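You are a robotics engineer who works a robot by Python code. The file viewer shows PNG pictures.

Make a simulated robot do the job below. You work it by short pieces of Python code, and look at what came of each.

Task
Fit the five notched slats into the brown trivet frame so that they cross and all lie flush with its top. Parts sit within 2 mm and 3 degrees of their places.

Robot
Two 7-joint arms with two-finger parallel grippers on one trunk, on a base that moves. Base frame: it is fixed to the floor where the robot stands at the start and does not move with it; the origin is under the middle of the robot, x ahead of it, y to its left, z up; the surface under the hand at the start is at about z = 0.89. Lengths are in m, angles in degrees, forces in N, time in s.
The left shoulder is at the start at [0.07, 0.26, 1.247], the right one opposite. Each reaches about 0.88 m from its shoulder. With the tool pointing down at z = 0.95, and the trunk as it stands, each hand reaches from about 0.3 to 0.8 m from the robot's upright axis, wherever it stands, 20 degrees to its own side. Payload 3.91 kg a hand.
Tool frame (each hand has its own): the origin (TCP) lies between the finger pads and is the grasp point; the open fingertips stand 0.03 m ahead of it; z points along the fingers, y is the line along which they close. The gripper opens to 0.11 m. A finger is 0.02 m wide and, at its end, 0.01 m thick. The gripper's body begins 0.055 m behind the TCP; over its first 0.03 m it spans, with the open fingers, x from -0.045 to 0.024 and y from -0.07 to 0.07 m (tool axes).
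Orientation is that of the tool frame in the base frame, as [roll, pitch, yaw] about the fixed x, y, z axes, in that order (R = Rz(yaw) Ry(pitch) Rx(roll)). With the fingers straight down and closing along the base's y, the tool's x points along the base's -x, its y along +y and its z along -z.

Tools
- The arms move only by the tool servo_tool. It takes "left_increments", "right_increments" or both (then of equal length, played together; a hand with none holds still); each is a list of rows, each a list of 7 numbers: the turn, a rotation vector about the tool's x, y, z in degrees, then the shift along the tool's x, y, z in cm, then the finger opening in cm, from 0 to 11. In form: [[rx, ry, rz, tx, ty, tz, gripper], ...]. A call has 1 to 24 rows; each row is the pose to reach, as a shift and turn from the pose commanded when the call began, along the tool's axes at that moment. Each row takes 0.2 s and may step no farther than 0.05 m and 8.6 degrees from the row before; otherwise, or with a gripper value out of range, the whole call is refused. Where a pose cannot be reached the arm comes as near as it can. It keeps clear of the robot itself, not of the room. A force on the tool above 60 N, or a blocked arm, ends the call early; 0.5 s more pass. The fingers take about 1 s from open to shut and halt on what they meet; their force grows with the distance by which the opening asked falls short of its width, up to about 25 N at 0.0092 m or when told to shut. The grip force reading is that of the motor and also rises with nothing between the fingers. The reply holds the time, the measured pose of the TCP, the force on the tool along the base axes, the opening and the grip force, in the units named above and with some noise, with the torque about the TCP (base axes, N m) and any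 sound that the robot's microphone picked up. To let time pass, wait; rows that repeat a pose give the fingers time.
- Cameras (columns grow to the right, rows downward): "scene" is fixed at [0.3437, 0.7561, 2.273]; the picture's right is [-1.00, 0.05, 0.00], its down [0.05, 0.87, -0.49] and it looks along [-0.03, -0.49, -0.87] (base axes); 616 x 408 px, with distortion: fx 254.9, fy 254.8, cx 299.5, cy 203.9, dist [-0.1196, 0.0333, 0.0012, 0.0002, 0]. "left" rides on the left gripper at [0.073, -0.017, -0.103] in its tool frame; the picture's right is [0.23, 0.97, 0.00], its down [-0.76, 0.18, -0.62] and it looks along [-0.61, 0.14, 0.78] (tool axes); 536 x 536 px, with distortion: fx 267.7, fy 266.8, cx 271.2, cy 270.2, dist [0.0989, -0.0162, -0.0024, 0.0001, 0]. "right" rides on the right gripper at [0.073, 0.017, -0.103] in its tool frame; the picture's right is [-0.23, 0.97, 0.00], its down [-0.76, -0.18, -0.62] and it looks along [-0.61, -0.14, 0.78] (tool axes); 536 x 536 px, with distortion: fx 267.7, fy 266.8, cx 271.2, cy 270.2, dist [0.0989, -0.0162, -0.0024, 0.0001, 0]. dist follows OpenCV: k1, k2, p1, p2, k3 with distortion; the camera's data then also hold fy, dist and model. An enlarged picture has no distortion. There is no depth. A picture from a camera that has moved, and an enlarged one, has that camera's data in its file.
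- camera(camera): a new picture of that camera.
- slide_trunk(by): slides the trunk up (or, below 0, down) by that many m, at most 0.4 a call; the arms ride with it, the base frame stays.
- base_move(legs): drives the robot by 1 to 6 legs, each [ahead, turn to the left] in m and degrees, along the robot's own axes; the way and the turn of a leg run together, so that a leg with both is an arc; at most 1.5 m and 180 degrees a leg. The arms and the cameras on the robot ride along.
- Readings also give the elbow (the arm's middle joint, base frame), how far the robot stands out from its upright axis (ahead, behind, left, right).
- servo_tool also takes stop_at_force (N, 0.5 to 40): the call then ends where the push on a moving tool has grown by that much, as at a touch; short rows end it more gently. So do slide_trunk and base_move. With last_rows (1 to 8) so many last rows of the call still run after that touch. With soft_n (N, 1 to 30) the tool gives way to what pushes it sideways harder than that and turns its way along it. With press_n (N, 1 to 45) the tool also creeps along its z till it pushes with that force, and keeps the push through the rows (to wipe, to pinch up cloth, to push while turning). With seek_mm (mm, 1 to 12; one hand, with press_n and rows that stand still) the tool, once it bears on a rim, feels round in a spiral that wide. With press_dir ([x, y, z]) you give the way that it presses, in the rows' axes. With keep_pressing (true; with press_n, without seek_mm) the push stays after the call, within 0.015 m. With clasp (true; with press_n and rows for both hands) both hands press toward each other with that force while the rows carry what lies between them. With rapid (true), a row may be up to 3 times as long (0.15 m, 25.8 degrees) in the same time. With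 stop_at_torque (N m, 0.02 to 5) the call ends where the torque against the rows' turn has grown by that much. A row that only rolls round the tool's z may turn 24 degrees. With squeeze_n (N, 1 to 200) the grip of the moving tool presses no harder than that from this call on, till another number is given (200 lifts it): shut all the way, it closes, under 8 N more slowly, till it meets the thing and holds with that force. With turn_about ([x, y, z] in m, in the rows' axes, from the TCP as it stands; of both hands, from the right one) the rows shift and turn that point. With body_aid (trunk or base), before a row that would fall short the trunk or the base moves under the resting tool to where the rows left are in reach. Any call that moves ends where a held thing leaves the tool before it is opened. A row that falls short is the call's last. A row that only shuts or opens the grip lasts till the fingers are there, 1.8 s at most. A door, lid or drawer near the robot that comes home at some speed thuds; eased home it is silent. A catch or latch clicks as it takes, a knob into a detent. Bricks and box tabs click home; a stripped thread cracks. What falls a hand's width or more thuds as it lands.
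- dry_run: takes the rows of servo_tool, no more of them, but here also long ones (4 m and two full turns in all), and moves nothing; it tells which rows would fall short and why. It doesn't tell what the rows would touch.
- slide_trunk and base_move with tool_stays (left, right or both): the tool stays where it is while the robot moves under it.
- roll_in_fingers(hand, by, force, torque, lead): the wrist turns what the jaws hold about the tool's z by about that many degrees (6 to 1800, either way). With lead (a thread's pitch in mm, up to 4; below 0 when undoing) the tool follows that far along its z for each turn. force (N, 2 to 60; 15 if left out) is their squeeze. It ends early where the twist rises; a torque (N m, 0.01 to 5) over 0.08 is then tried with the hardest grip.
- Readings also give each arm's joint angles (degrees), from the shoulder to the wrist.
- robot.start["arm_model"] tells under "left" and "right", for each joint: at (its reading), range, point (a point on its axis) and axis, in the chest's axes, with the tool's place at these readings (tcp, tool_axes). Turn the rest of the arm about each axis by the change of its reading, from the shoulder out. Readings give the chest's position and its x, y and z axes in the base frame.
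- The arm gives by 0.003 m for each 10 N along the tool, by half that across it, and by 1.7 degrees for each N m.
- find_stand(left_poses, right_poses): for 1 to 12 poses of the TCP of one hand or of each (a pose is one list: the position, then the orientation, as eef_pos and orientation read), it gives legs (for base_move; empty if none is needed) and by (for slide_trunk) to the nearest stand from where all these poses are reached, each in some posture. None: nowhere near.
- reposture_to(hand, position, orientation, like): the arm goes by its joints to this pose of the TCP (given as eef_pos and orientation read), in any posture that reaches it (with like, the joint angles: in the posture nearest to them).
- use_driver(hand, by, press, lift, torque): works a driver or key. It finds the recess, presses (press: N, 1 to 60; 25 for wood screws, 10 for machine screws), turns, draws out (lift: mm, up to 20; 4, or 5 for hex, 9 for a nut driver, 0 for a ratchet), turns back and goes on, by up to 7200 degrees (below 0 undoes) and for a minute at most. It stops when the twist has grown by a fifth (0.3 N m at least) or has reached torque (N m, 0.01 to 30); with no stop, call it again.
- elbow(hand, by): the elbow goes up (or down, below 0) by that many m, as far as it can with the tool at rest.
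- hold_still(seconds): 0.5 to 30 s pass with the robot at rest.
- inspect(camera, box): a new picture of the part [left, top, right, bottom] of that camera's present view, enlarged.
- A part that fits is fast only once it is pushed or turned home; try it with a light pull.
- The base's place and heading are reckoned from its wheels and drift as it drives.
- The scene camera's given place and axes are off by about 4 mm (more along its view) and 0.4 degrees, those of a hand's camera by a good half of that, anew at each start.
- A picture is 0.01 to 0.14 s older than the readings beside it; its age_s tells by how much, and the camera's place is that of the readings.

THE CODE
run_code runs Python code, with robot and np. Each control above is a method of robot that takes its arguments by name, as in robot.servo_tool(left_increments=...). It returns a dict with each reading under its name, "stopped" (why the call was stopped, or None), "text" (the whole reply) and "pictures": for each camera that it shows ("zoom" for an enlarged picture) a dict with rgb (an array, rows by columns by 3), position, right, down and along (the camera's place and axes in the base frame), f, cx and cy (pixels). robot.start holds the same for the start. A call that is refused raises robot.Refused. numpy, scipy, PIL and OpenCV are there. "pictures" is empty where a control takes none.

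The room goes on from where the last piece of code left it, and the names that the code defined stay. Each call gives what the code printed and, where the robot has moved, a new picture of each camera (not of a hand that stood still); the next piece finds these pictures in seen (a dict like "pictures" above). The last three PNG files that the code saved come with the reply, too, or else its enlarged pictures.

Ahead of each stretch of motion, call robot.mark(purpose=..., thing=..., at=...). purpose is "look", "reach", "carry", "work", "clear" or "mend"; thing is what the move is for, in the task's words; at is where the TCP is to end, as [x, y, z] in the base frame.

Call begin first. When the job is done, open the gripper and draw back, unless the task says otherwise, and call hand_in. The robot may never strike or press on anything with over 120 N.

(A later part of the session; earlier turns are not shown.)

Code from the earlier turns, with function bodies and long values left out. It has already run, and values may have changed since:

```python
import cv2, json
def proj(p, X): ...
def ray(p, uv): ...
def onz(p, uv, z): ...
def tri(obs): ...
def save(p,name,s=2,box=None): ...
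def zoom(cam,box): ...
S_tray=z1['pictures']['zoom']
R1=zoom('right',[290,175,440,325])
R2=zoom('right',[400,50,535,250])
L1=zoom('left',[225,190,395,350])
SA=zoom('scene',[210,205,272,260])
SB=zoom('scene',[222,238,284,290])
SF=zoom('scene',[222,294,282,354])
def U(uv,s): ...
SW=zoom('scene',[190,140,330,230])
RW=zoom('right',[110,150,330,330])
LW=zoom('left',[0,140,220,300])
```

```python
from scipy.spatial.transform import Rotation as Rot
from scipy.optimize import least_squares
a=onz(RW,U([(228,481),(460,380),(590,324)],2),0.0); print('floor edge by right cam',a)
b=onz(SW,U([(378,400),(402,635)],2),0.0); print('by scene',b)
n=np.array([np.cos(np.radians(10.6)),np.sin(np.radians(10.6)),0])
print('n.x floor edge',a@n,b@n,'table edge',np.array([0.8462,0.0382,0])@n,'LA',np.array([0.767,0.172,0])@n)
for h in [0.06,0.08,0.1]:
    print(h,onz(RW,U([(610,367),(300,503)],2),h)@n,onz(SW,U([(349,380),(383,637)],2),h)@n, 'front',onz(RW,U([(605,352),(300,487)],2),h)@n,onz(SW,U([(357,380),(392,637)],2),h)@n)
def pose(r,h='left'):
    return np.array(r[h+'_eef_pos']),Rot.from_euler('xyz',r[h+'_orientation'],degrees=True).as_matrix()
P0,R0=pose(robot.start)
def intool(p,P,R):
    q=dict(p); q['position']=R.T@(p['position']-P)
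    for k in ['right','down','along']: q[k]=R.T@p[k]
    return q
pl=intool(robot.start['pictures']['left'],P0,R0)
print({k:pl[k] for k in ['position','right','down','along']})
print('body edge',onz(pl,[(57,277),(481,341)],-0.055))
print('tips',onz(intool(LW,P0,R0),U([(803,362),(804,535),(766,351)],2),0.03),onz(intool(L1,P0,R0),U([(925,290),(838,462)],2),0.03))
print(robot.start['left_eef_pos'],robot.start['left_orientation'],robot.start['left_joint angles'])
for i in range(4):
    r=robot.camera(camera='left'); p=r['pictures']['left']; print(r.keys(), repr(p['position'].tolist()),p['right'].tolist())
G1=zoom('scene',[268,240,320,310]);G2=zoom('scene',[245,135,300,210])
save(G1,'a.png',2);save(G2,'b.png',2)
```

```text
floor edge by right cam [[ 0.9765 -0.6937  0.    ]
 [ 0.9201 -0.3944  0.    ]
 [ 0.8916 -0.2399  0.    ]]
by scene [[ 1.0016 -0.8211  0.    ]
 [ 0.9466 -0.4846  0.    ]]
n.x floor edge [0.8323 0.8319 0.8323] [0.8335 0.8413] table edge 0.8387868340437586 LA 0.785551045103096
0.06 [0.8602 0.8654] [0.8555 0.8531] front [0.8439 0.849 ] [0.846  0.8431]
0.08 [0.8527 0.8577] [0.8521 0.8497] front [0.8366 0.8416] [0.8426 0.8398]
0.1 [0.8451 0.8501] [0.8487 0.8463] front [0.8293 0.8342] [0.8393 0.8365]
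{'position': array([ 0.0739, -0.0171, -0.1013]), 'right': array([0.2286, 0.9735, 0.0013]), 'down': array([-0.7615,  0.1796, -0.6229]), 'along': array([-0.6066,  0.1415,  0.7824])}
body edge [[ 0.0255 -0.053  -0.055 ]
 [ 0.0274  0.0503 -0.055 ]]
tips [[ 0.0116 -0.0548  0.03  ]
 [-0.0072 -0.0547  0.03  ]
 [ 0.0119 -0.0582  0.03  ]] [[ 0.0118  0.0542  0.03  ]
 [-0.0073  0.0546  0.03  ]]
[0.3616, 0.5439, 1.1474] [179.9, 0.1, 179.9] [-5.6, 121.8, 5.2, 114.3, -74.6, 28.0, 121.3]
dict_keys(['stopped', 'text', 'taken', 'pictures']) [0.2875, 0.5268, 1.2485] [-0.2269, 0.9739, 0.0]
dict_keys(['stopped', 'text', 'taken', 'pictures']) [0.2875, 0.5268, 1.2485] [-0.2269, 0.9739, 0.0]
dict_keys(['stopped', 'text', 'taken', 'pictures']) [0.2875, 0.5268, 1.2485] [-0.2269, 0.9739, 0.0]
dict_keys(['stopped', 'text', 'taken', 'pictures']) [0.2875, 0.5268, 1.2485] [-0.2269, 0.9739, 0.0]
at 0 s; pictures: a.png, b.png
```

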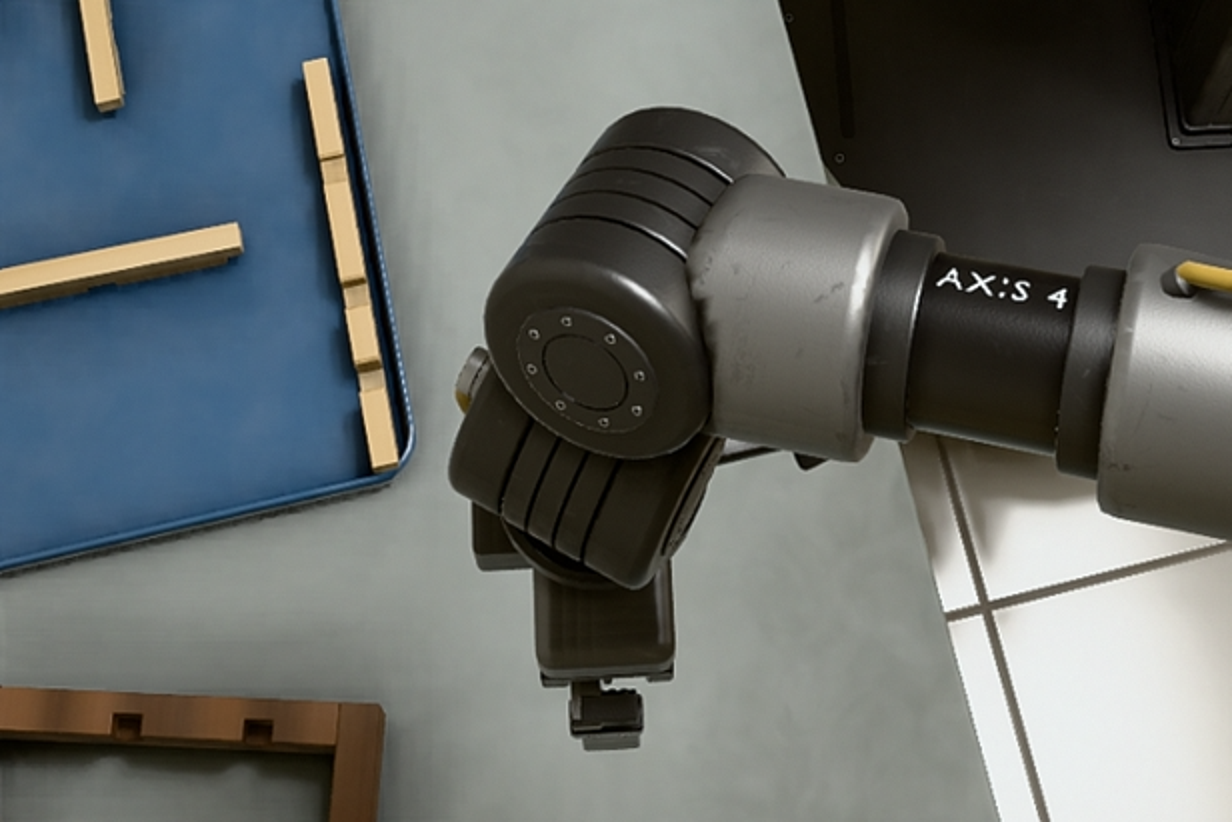

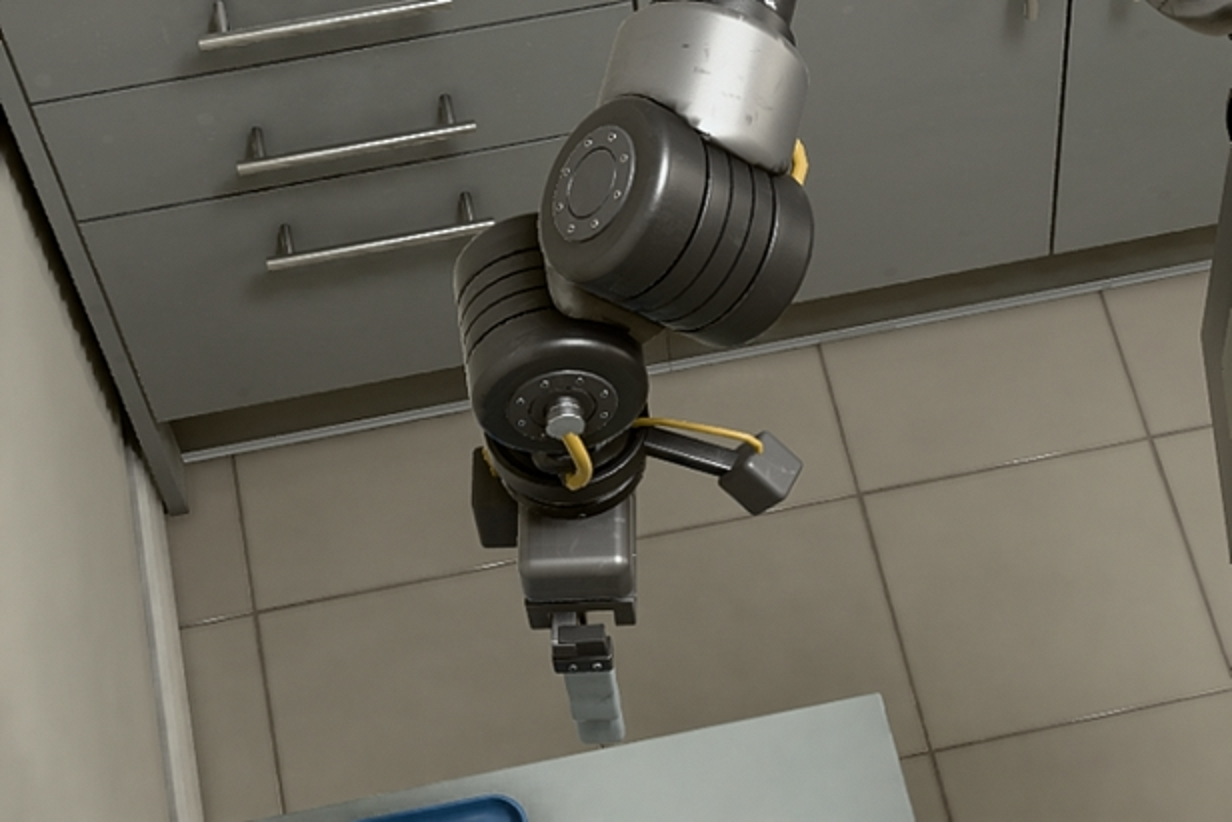

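```python
AM=robot.start['arm_model']['left']; CH=np.array(robot.start['chest position'])
def fk(q,am=AM,ch=CH):
    T=np.eye(4); pts=[]
    for i in range(7):
        a=np.array(am['axis'][i]);a=a/np.linalg.norm(a);p=np.array(am['point'][i])
        pts.append(T[:3,:3]@p+T[:3,3]+ch)
        R=Rot.from_rotvec(a*np.radians(q[i]-am['at'][i])).as_matrix()
        M=np.eye(4);M[:3,:3]=R;M[:3,3]=p-R@p;T=T@M
    return T[:3,:3]@am['tcp']+T[:3,3]+ch, T[:3,:3]@np.array(am['tool_axes']).T, np.array(pts)
def Rdown(yaw): return Rot.from_euler('xyz',[180,0,yaw],degrees=True).as_matrix()  # tool x points to heading yaw
def ik(P,R,q0,ch=CH,free7=True):
    lo,hi=np.array(AM['range']).T.copy()
    if free7: lo[6]=-720;hi[6]=720
    def f(q):
        p,r,_=fk(q,ch=ch)
        return np.r_[(p-P)*1000,Rot.from_matrix(r.T@R).as_rotvec()*300,(q-q0)[:6]*0.003]
    s=least_squares(f,np.clip(q0,lo+.01,hi-.01),bounds=(lo,hi))
    return s.x,np.linalg.norm(s.fun[:6])
q0=np.array(robot.start['left_joint angles'])
# heading = direction to the end with the short spacing
items={'LB':((0.479,0.350),99.8),'LA':((0.767,0.172),-81.8),'S1':((0.667,0.152),89.6),'S2':((0.6125,0.183),101.2),'S3':((0.615,0.349),8.7),'Flong':((0.53,0.65),85),'Flong2':((0.585,0.645),85),'Fshort':((0.57,0.66),175)}
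for k,(xy,h) in items.items():
    for hh in (h,h+180):
        q,e=ik(np.array([*xy,0.94]),Rdown(hh),q0)
        q[6]=(q[6]+180)%360-180
        print(k,round(hh),q.round(0),round(e,2),fk(q)[2][3].round(3))
```

```text
LB 100 [-61. 145.  28. 112. -41.   7.  77.] 0.0 [0.362 0.466 1.377]
LB 280 [ -61.  145.   28.  112.  -41.    7. -103.] 0.0 [0.362 0.466 1.377]
LA -82 [ -66.  147.   46.   91.  -39.   14. -111.] 210.58 [0.38  0.448 1.363]
LA 98 [-66. 147.  46.  91. -39.  14.  69.] 210.6 [0.38  0.448 1.363]
S1 90 [-66. 147.  49. 100. -43.  11.  67.] 163.36 [0.38  0.448 1.364]
S1 270 [ -66.  147.   49.  100.  -43.   11. -113.] 163.34 [0.38  0.448 1.364]
S2 101 [-66. 147.  48. 103. -45.  10.  80.] 119.32 [0.38  0.448 1.363]
S2 281 [ -66.  147.   47.  103.  -45.   10. -100.] 119.27 [0.38  0.448 1.363]
S3 9 [-66. 147.  34.  89. -43.  19. -26.] 46.03 [0.379 0.453 1.358]
S3 189 [-66. 147.  34.  89. -43.  19. 154.] 46.12 [0.379 0.453 1.358]
Flong 85 [-66. 139.  -6.  65. -13.  42.  36.] 1.4 [0.341 0.512 1.335]
Flong 265 [ -66.  139.   -6.   65.  -13.   42. -144.] 1.48 [0.341 0.512 1.335]
Flong2 85 [-66. 142.  -6.  63. -11.  42.  40.] 33.19 [0.354 0.496 1.341]
Flong2 265 [ -66.  142.   -6.   63.  -11.   42. -140.] 33.27 [0.354 0.496 1.341]
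Fshort 175 [-66. 140.  -6.  63. -11.  43. 128.] 29.11 [0.347 0.505 1.338]
Fshort 355 [-66. 140.  -6.  63. -11.  43. -52.] 29.06 [0.347 0.505 1.338]
at 0 s; pictures: none, as the robot has not moved
```

```python
rng=np.random.default_rng(0)
lo,hi=np.array(AM['range']).T
for k,(xy,h) in items.items():
    sols=[]
    for t in range(14):
        qs=rng.uniform(lo,hi)
        q,e=ik(np.array([*xy,0.94]),Rdown(h),qs); q[6]=(q[6]+180)%360-180
        sols.append((e,q))
    sols.sort(key=lambda s:(round(s[0]),s[1][2]))
    for e,q in sols[:8:2]: print(k,round(h),q.round(0),round(e,2),fk(q)[2][3].round(3))
def row(Pc,Rc,P,R,g):
    return [*np.degrees(Rot.from_matrix(Rc.T@R).as_rotvec()).tolist(),*(Rc.T@(np.array(P)-Pc)*100).tolist(),float(g)]
for k,(xy,h) in items.items():
    r=robot.dry_run(left_increments=[row(P0,R0,[*xy,1.02],Rdown(h),4),row(P0,R0,[*xy,0.94],Rdown(h),4)])
    print(k,r['text'])
print(r.keys())
```

```text
LB 100 [ 89.  50. -98. 108. -82.  -3.  68.] 0.0 [0.336 0.532 1.241]
LB 100 [ 87.  50. -95. 108. -84.  -4.  68.] 0.0 [0.335 0.532 1.234]
LB 100 [-65. 140.  38. 111. -50.   5.  74.] 0.0 [0.355 0.489 1.352]
LB 100 [117.  -9. 147. 112.  33.   8.  96.] 0.0 [0.417 0.218 1.394]
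LA -82 [ 76.  -7.  -2.  10.  -0. -84. 106.] 18.91 [0.441 0.214 1.185]
LA -82 [ 76.  -7.  -2.  10.  -0. -84. 106.] 18.91 [0.441 0.214 1.185]
LA -82 [  91.   -6. -147.   22.  -52.   49. -123.] 45.85 [0.444 0.203 1.227]
LA -82 [ 90.  -8. 147.  21.  53.  49. -25.] 46.07 [0.447 0.225 1.224]
S1 90 [ 103.   -1. -147.   58.  -42.   39.   69.] 0.0 [0.444 0.236 1.305]
S1 90 [  91.    1. -110.   38.  -78.   16.   38.] 0.0 [0.449 0.242 1.242]
S1 90 [ 88.   1. -98.  31. -84.   5.  30.] 0.0 [0.448 0.235 1.228]
S1 90 [ 98. -21. 135.  51.  60.  32. 145.] 0.0 [0.429 0.143 1.278]
S2 101 [ 109.    6. -147.   79.  -38.   27.   88.] 0.0 [0.435 0.287 1.347]
S2 101 [  94.   16. -109.   71.  -74.    9.   66.] 0.0 [0.441 0.336 1.263]
S2 101 [108. -23. 147.  77.  45.  27. 135.] 5.05 [0.415 0.129 1.335]
S2 101 [  41.   -5.   -6.   77.    0. -115.  -71.] 38.47 [0.342 0.222 0.986]
S3 9 [  93.   33. -107.   68.  -77.    8.  -45.] 0.0 [0.403 0.442 1.256]
S3 9 [ 88. -15.  95.  65.  84.   1.  49.] 0.0 [0.443 0.192 1.231]
S3 9 [ 93. -14. 108.  69.  75.   9.  44.] 0.0 [0.443 0.196 1.261]
S3 9 [  42.    6.    7.   76.    0. -115.  180.] 35.96 [0.344 0.305 0.99 ]
Flong 85 [ 100.   53. -133.   50.  -66.   26.   -4.] 0.0 [0.317 0.548 1.271]
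Flong 85 [ 86.  53. -94.  36. -84.   4. -22.] 0.0 [0.321 0.545 1.229]
Flong 85 [ 87.  27.  98.  36.  84.   4. 112.] 0.0 [0.392 0.461 1.229]
Flong 85 [102.  28. 133.  57.  51.  35.  82.] 0.0 [0.388 0.461 1.297]
Flong2 85 [  57.   31.    8.   39.   42. -104. -166.] 0.0 [0.358 0.458 1.099]
Flong2 85 [  53.   31.   14.   46.   23. -106. -150.] 0.0 [0.345 0.461 1.08 ]
Flong2 85 [ 95.  34. 147.  32.  52.  50.  92.] 0.0 [0.374 0.489 1.248]
Flong2 85 [  90.   36. -147.   21.  -61.   52.   -6.] 1.08 [0.384 0.472 1.222]
Fshort 175 [  93.   40. -147.   26.  -60.   49.   85.] 0.0 [0.372 0.491 1.235]
Fshort 175 [  56.   32.    8.   39.   45. -105.  -81.] 0.0 [0.351 0.467 1.098]
Fshort 175 [  51.   32.   28.   49.  -14. -107.  -32.] 0.0 [0.331 0.472 1.072]
Fshort 175 [  93.   37.  144.   29.   58.   49. -174.] 0.0 [0.364 0.501 1.241]
LB every row is in reach
LA left hand would fall short: row 1, 2 (row 1: joint 5, 7 at its end (1 is at the shoulder); short by 0.357 m and 62.0 degrees; no clear posture reaches the last pose from here; it does with the base 0.1 m ahead and 0.0 to the left; it does with the tool turned by [4.0, -30.0, 0.0] degrees about the base axes; with body_aid the robot looks for a place from which the rows are in reach)
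S1 left hand would fall short: row 1, 2 (row 1: joint 1, 2 at its end (1 is at the shoulder); short by 0.179 m and 32.0 degrees; another posture of the arm reaches the last pose; with body_aid the robot looks for a place from which the rows are in reach)
S2 left hand would fall short: row 1, 2 (row 1: joint 1, 2 at its end (1 is at the shoulder); short by 0.12 m and 21.0 degrees; another posture of the arm reaches the last pose; with body_aid the robot looks for a place from which the rows are in reach)
S3 left hand would fall short: row 1, 2 (row 1: joint 1, 2 at its end (1 is at the shoulder); short by 0.021 m and 10.0 degrees; another posture of the arm reaches the last pose; with body_aid the robot looks for a place from which the rows are in reach)
Flong every row is in reach
Flong2 left hand would fall short: row 2 (row 2: joint 1, 2 at its end (1 is at the shoulder); short by 0.064 m and 0.0 degrees; another posture of the arm reaches the last pose; with body_aid the robot looks for a place from which the rows are in reach)
Fshort left hand would fall short: row 2 (row 2: joint 1 at its end (1 is at the shoulder); short by 0.054 m and 0.0 degrees; another posture of the arm reaches the last pose; with body_aid the robot looks for a place from which the rows are in reach)
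dict_keys(['stopped', 'text', 'left hand would fall short', 'pictures'])
at 0 s; pictures: scene
```

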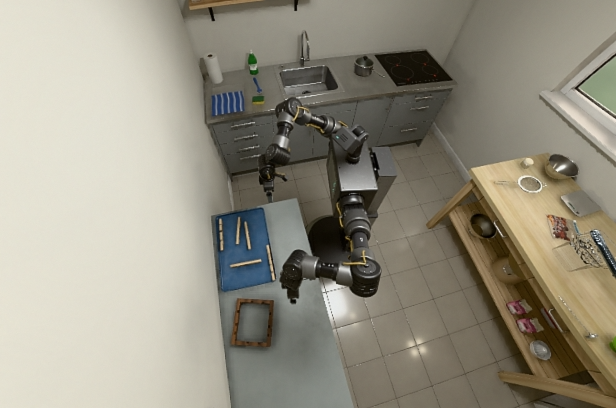

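```python
def Rz(a): return Rot.from_euler('z',a,degrees=True).as_matrix()
def ikm(P,R,q0,th=0,dz=0,off=(0,0)):
    P=Rz(-th)@(np.array(P)-[*off,dz]);R=Rz(-th)@R
    lo,hi=np.array(AM['range']).T.copy(); lo[6]=-720;hi[6]=720
    def f(q):
        p,r,_=fk(q); m=np.minimum(q-lo,hi-q)[:6]
        return np.r_[(p-P)*1000,Rot.from_matrix(r.T@R).as_rotvec()*300,0.5*np.exp(-m/12)]
    s=least_squares(f,np.clip(q0,lo+.01,hi-.01),bounds=(lo,hi),max_nfev=60)
    return s.x,np.linalg.norm(s.fun[:6]),np.minimum(s.x-lo,hi-s.x)[:6].min()
items['Fshort']=((0.56,0.715),175)
import time
t=time.time()
for nm,qs in (('cur',q0),('alt',np.array([100,30,-125,70,-60,20,0.]))):
  for th,dz in ([(-25,0.1),(-35,0),(-35,0.1),(-45,0),(-45,0.08),(-55,0)] if nm=='cur' else [(-15,0),(-20,0),(-20,-0.08),(-30,-0.08)]):
    out=[]
    for k in ['LB','LA','S1','S3','Flong2','Fshort']:
        xy,h=items[k]
        q,e,m=ikm([*xy,0.94],Rdown(h),qs,th,dz); out.append(f'{k}:e{e:.0f} m{m:.0f}')
    print(nm,th,dz,out)
print(time.time()-t)
B=zoom('scene',[285,150,425,310]); save(B,'a.png',2)
```

```text
cur -25 0.1 ['LB:e0 m19', 'LA:e92 m0', 'S1:e54 m0', 'S3:e0 m0', 'Flong2:e0 m16', 'Fshort:e0 m20']
cur -35 0 ['LB:e0 m13', 'LA:e0 m4', 'S1:e0 m12', 'S3:e0 m34', 'Flong2:e0 m25', 'Fshort:e0 m39']
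cur -35 0.1 ['LB:e0 m22', 'LA:e0 m12', 'S1:e18 m0', 'S3:e0 m22', 'Flong2:e0 m50', 'Fshort:e0 m25']
cur -45 0 ['LB:e0 m13', 'LA:e0 m16', 'S1:e0 m31', 'S3:e0 m33', 'Flong2:e0 m29', 'Fshort:e6 m0']
cur -45 0.08 ['LB:e0 m20', 'LA:e0 m15', 'S1:e0 m10', 'S3:e0 m42', 'Flong2:e2 m0', 'Fshort:e35 m0']
cur -55 0 ['LB:e0 m16', 'LA:e0 m29', 'S1:e0 m32', 'S3:e0 m25', 'Flong2:e0 m5', 'Fshort:e35 m0']
alt -15 0 ['LB:e0 m13', 'LA:e0 m6', 'S1:e0 m21', 'S3:e0 m17', 'Flong2:e0 m13', 'Fshort:e0 m0']
alt -20 0 ['LB:e0 m8', 'LA:e0 m17', 'S1:e0 m20', 'S3:e0 m15', 'Flong2:e0 m11', 'Fshort:e0 m5']
alt -20 -0.08 ['LB:e0 m0', 'LA:e0 m13', 'S1:e0 m17', 'S3:e0 m8', 'Flong2:e0 m0', 'Fshort:e10 m0']
alt -30 -0.08 ['LB:e87 m0', 'LA:e0 m12', 'S1:e0 m13', 'S3:e18 m0', 'Flong2:e0 m14', 'Fshort:e0 m25']
4.367961168289185
at 0 s; pictures: a.png
```

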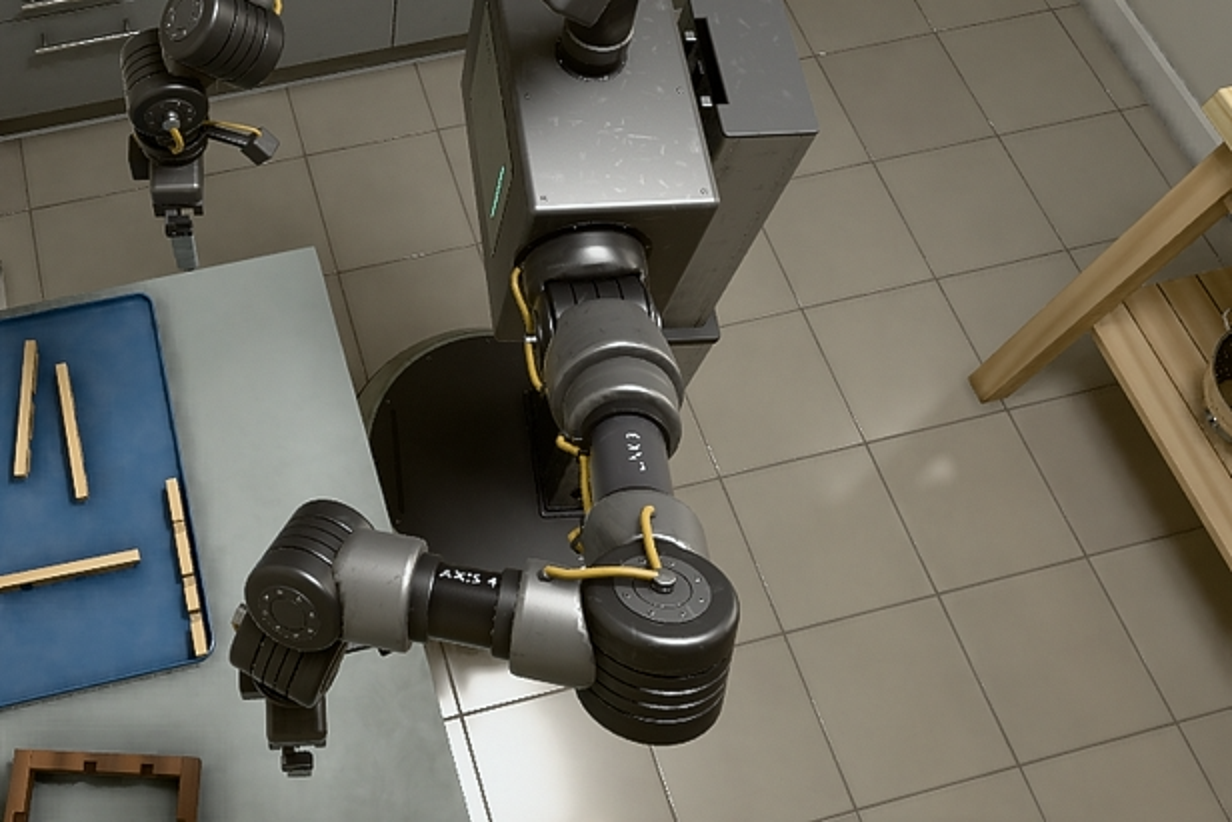

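```python
def ikm(P,R,q0,th=0,dz=0,off=(0,0),it=150):
    P=Rz(-th)@(np.array(P)-[*off,dz]);R=Rz(-th)@R
    lo,hi=np.array(AM['range']).T.copy(); lo[6]=-720;hi[6]=720
    q=np.array(q0,float)
    def err(q):
        p,r,_=fk(q); return np.r_[(P-p),Rot.from_matrix(R@r.T).as_rotvec()*0.3]
    for i in range(it):
        e=err(q); J=np.array([(e-err(q+d*0.01))/0.01 for d in np.eye(7)]).T
        Ji=J.T@np.linalg.inv(J@J.T+1e-8*np.eye(6))
        g=np.exp(-(q-lo)/12)-np.exp(-(hi-q)/12)
        dq=Ji@e+(np.eye(7)-Ji@J)@g*(10 if i<it-5 else 0)
        dq*=min(1,6/np.abs(dq).max()); q=np.clip(q+dq,lo,hi)
    return q,np.linalg.norm(err(q))*1000,np.minimum(q-lo,hi-q)[:6].min()
for th,dz in [(-40,0),(-45,0),(-45,0.05)]:
    print(th,dz)
    for k,(xy,h) in items.items():
      for z in (0.94,1.02):
        q,e,m=ikm([*xy,z],Rdown(h),q0,th,dz,it=50); q[6]=(q[6]+180)%360-180
        print('  ',k,h,z,q.round(0),f'e{e:.0f} m{m:.0f}',(Rz(th)@fk(q)[2][3]).round(2))
```

```text
-40 0
   LB 99.8 0.94 [ 33. 119. -80. 132. -42.  -7.  62.] e0 m12 [0.38 0.47 1.38]
   LB 99.8 1.02 [ 37. 129. -68. 136. -52.   5.  65.] e0 m8 [0.33 0.47 1.43]
   LA -81.8 0.94 [ -58.  127.   11.   80.  -40.   26. -107.] e0 m8 [0.58 0.25 1.34]
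   LA -81.8 1.02 [ -47.  126.   12.   81.  -53.   30. -112.] e0 m19 [0.56 0.27 1.38]
   S1 89.6 0.94 [-47. 122.   9. 106. -44.  10.  75.] e0 m19 [0.56 0.29 1.36]
   S1 89.6 1.02 [-32. 123.   7. 108. -53.  17.  75.] e0 m24 [0.53 0.31 1.41]
   S2 101.2 0.94 [-36. 114.   1. 117. -49.   2.  88.] e0 m27 [0.53 0.34 1.36]
   S2 101.2 1.02 [-19. 120.  -5. 121. -54.  12.  89.] e0 m23 [0.5  0.35 1.41]
   S3 8.7 0.94 [  8. 111. -50. 107. -45.   9. -32.] e0 m36 [0.46 0.43 1.36]
   S3 8.7 1.02 [ 14. 119. -47. 110. -52.  17. -31.] e0 m28 [0.43 0.43 1.41]
   Flong 85 0.94 [  44.  115. -110.   69.  -32.   36.    6.] e0 m32 [0.37 0.49 1.33]
   Flong 85 1.02 [ 38. 121. -97.  71. -44.  39.  -0.] e0 m26 [0.36 0.49 1.38]
   Flong2 85 0.94 [  35.  108. -102.   59.  -32.   42.    9.] e0 m39 [0.42 0.47 1.31]
   Flong2 85 1.02 [ 28. 114. -89.  61. -44.  45.   1.] e0 m33 [0.4  0.47 1.36]
   Fshort 175 0.94 [  56.  102. -132.   38.  -25.   56.   95.] e0 m15 [0.42 0.48 1.26]
   Fshort 175 1.02 [  36.  106. -107.   37.  -43.   60.   81.] e0 m35 [0.42 0.47 1.31]
-45 0
   LB 99.8 0.94 [ 41. 124. -93. 131. -39.  -6.  58.] e0 m13 [0.38 0.46 1.39]
   LB 99.8 1.02 [ 44. 134. -79. 135. -52.   5.  61.] e0 m9 [0.32 0.46 1.43]
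   LA -81.8 0.94 [ -50.  118.    8.   82.  -46.   23. -111.] e0 m16 [0.58 0.26 1.34]
   LA -81.8 1.02 [ -36.  120.    4.   84.  -56.   27. -114.] e0 m27 [0.56 0.27 1.38]
   S1 89.6 0.94 [-35. 114.  -1. 108. -49.   8.  73.] e0 m31 [0.56 0.3  1.35]
   S1 89.6 1.02 [-19. 119.  -8. 111. -53.  16.  74.] e0 m28 [0.53 0.31 1.41]
   S2 101.2 0.94 [-16. 110. -18. 120. -51.   1.  86.] e0 m24 [0.53 0.35 1.35]
   S2 101.2 1.02 [ -3. 118. -23. 123. -53.  11.  88.] e0 m21 [0.5  0.35 1.42]
   S3 8.7 0.94 [ 20. 115. -69. 108. -40.  10. -33.] e0 m32 [0.46 0.41 1.38]
   S3 8.7 1.02 [ 25. 123. -62. 111. -50.  17. -34.] e0 m24 [0.42 0.42 1.42]
   Flong 85 0.94 [  56.  119. -121.   65.  -35.   37.    1.] e0 m26 [0.38 0.48 1.32]
   Flong 85 1.02 [  47.  125. -107.   67.  -45.   41.   -4.] e0 m22 [0.36 0.47 1.37]
   Flong2 85 0.94 [  50.  111. -119.   56.  -32.   44.    6.] e0 m28 [0.42 0.46 1.31]
   Flong2 85 1.02 [  40.  117. -103.   57.  -43.   48.   -1.] e0 m30 [0.41 0.45 1.35]
   Fshort 175 0.94 [  73.  106. -147.   32.  -20.   61.   97.] e60 m0 [0.43 0.46 1.25]
   Fshort 175 1.02 [  52.  110. -130.   34.  -33.   65.   87.] e0 m17 [0.43 0.46 1.3 ]
-45 0.05
   LB 99.8 0.94 [ 36. 117. -99. 127. -29. -11.  56.] e0 m17 [0.42 0.45 1.36]
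   LB 99.8 1.02 [ 42. 128. -88. 133. -44.  -2.  59.] e0 m11 [0.36 0.46 1.4 ]
   LA -81.8 0.94 [ -60.  120.    5.   80.  -34.   23. -106.] e0 m6 [0.59 0.24 1.32]
   LA -81.8 1.02 [ -45.  117.    7.   83.  -51.   24. -112.] e0 m21 [0.57 0.27 1.35]
   S1 89.6 0.94 [-48. 114.   3. 105. -41.   5.  73.] e0 m18 [0.57 0.28 1.33]
   S1 89.6 1.02 [-28. 115.  -4. 110. -51.  10.  74.] e0 m32 [0.55 0.31 1.37]
   S2 101.2 0.94 [-29. 103.  -8. 116. -51.  -4.  83.] e0 m28 [0.54 0.35 1.31]
   S2 101.2 1.02 [-10. 113. -21. 121. -52.   4.  87.] e0 m23 [0.52 0.35 1.38]
   S3 8.7 0.94 [ 15. 109. -70. 105. -34.   7. -33.] e0 m38 [0.48 0.41 1.34]
   S3 8.7 1.02 [ 23. 118. -67. 109. -44.  12. -33.] e0 m29 [0.45 0.42 1.39]
   Flong 85 0.94 [  66.  115. -133.   61.  -31.   36.    2.] e0 m14 [0.39 0.48 1.29]
   Flong 85 1.02 [  52.  121. -115.   66.  -39.   38.   -1.] e0 m26 [0.37 0.48 1.34]
   Flong2 85 0.94 [  61.  106. -136.   52.  -23.   44.   12.] e0 m11 [0.43 0.46 1.27]
   Flong2 85 1.02 [  46.  113. -112.   57.  -36.   45.    3.] e0 m34 [0.42 0.46 1.33]
   Fshort 175 0.94 [  88.  106. -147.   28.  -17.   61.   99.] e178 m0 [0.43 0.46 1.23]
   Fshort 175 1.02 [  63.  108. -144.   34.  -24.   62.   94.] e0 m3 [0.42 0.46 1.27]
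at 0 s; pictures: none, as the robot has not moved
```

```python
def mosaic(cam,box=(0,0,536,350),tile=130,F=1000.):
    l,t,r,b=box
    nx=max(1,int(np.ceil((r-l-tile)/(tile*0.85)))+1); ny=max(1,int(np.ceil((b-t-tile)/(tile*0.85)))+1)
    zs=[zoom(cam,[x,y,x+tile,y+tile]) for y in np.linspace(t,b-tile,ny) for x in np.linspace(l,r-tile,nx)]
    x0=min(-z['cx']/z['f'] for z in zs);x1=max((z['rgb'].shape[1]-z['cx'])/z['f'] for z in zs)
    y0=min(-z['cy']/z['f'] for z in zs);y1=max((z['rgb'].shape[0]-z['cy'])/z['f'] for z in zs)
    W,H=int((x1-x0)*F),int((y1-y0)*F);cx,cy=-x0*F,-y0*F
    acc=np.zeros((H,W,3),np.float32);wa=np.zeros((H,W),np.float32)
    for z in zs:
        s=F/z['f'];M=np.array([[s,0,cx-s*z['cx']],[0,s,cy-s*z['cy']]])
        h,w=z['rgb'].shape[:2]
        wt=np.minimum.outer(np.minimum(np.arange(h),h-1-np.arange(h)),np.minimum(np.arange(w),w-1-np.arange(w))).astype(np.float32)
        wt=np.clip(wt-2,0,30)
        wi=cv2.warpAffine(wt,M,(W,H));acc+=cv2.warpAffine(z['rgb'].astype(np.float32),M,(W,H),flags=cv2.INTER_CUBIC,borderMode=cv2.BORDER_REPLICATE)*wi[...,None];wa+=wi
    m={k:zs[0][k] for k in ['position','right','down','along']}
    m.update(f=F,cx=cx,cy=cy,rgb=np.clip(acc/np.maximum(wa,1e-6)[...,None],0,255).astype(np.uint8),valid=wa>0.5)
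    return m
t=time.time()
ML0=mosaic('left',(0,150,400,350),110,1200.); MR0=mosaic('right',(230,40,536,330),110,1200.)
print(time.time()-t)
robot.mark(purpose='reach',thing='notched slats on the tray',at=[0.627,0.184,1.147])
r=robot.base_move(legs=[[0,-40]])
print(r['text'])
```

```text
16.663557052612305
time: 2.4
left_eef_pos: [0.6254, 0.1857, 1.1469]
left_orientation: [-179.9, 0.1, 139.9]
left_force: [0.2, 1.0, 0.8]
left_ft_torque: [0.01, 0.0, -0.02]
left_width: 0.11
left_grasp_force: 0.1
left_joint angles: [-5.5, 121.7, 5.2, 114.4, -74.6, 28.0, 121.3]
left_elbow: [0.4655, 0.3711, 1.4422]
right_eef_pos: [0.3893, -0.2388, 1.2106]
right_orientation: [-179.9, 0.0, 140.0]
right_force: [0.6, 0.7, 0.6]
right_ft_torque: [-0.04, 0.0, -0.03]
right_width: 0.1098
right_grasp_force: 0.1
right_joint angles: [133.9, -10.2, -107.5, 85.1, -67.2, 45.1, -172.3]
right_elbow: [0.1537, -0.3443, 1.4933]
trunk travel left (down, up): [-0.757, 0.183]
robot x, y, heading: [0.0003, -0.0023, -40.1]
stands out: [0.499, 0.284, 0.663, 0.325]
chest position: [0.0008, 0.0017, 1.2476]
chest axes: [[0.7655, -0.6435, 0.0004], [0.6435, 0.7655, -0.0011], [0.0004, 0.0011, 1.0]]
at 2 s; pictures: scene, right, left, 048_zoom.png, 049_zoom.png, 050_zoom.png
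```

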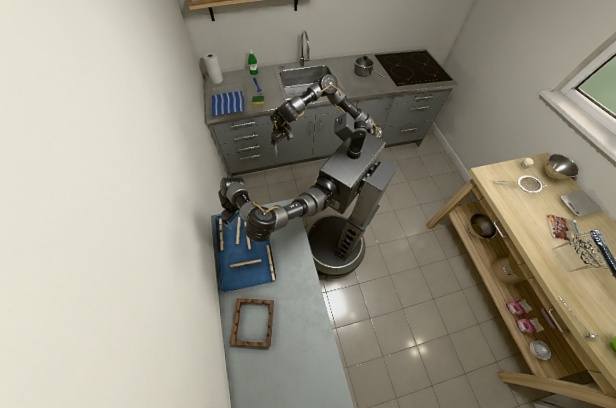

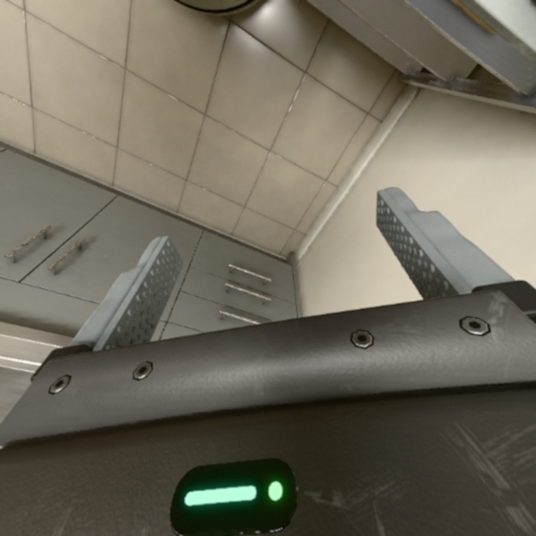

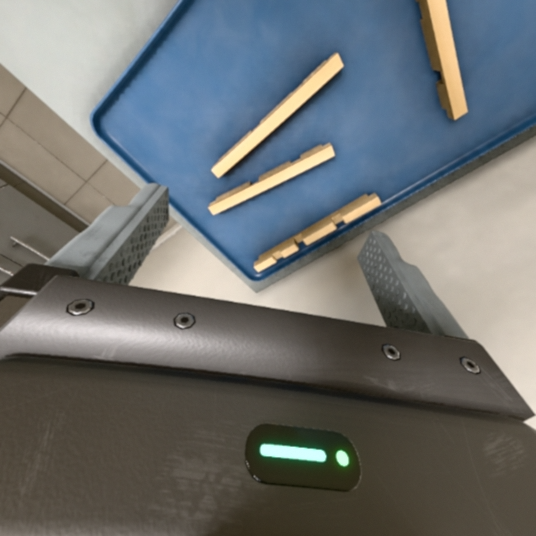

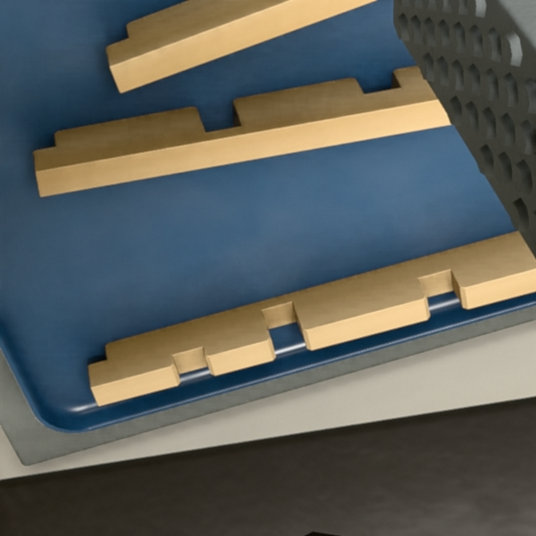

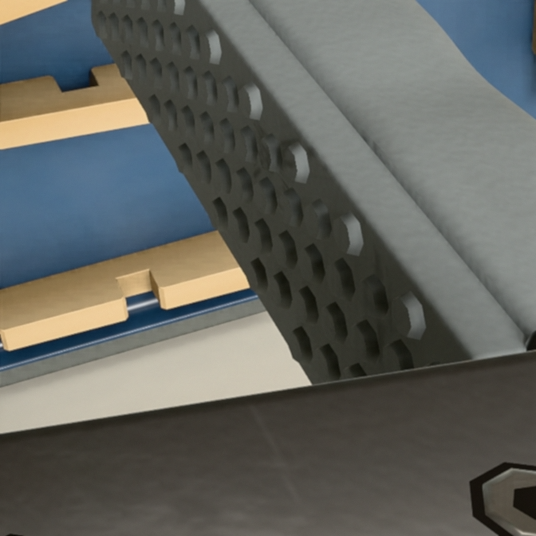

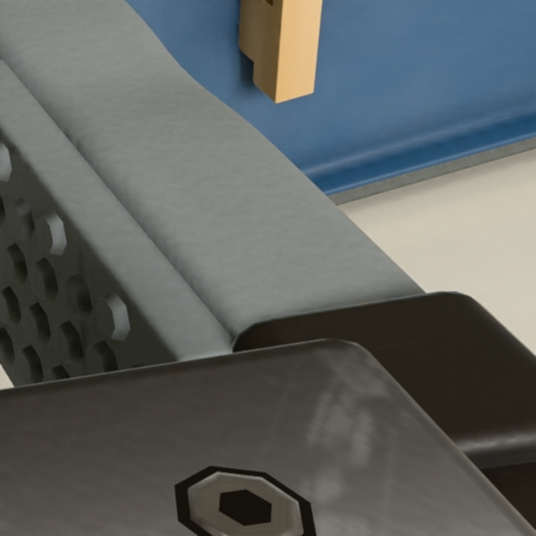

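```python
r1=r
ML1=mosaic('left',(80,0,500,300),110,1200.)
P1,Rr1=pose(r1)
pl=intool(ML1,P1,Rr1); print({k:pl[k] for k in ['position','right','down','along']})
print(ML1['position'],seen['left']['position'],[ (k,v['position']) for k,v in r1['pictures'].items()])
print(ML1['rgb'].shape)
save(ML1,'a.png',0.8)
```

```text
{'position': array([ 0.0733, -0.0174, -0.1025]), 'right': array([ 0.2277,  0.9737, -0.001 ]), 'down': array([-0.7624,  0.1776, -0.6222]), 'along': array([-0.6057,  0.1424,  0.7828])}
[0.5581 0.2199 1.2493] [0.5581 0.2199 1.2493] []
(1267, 1818, 3)
at 2 s; pictures: a.png
```

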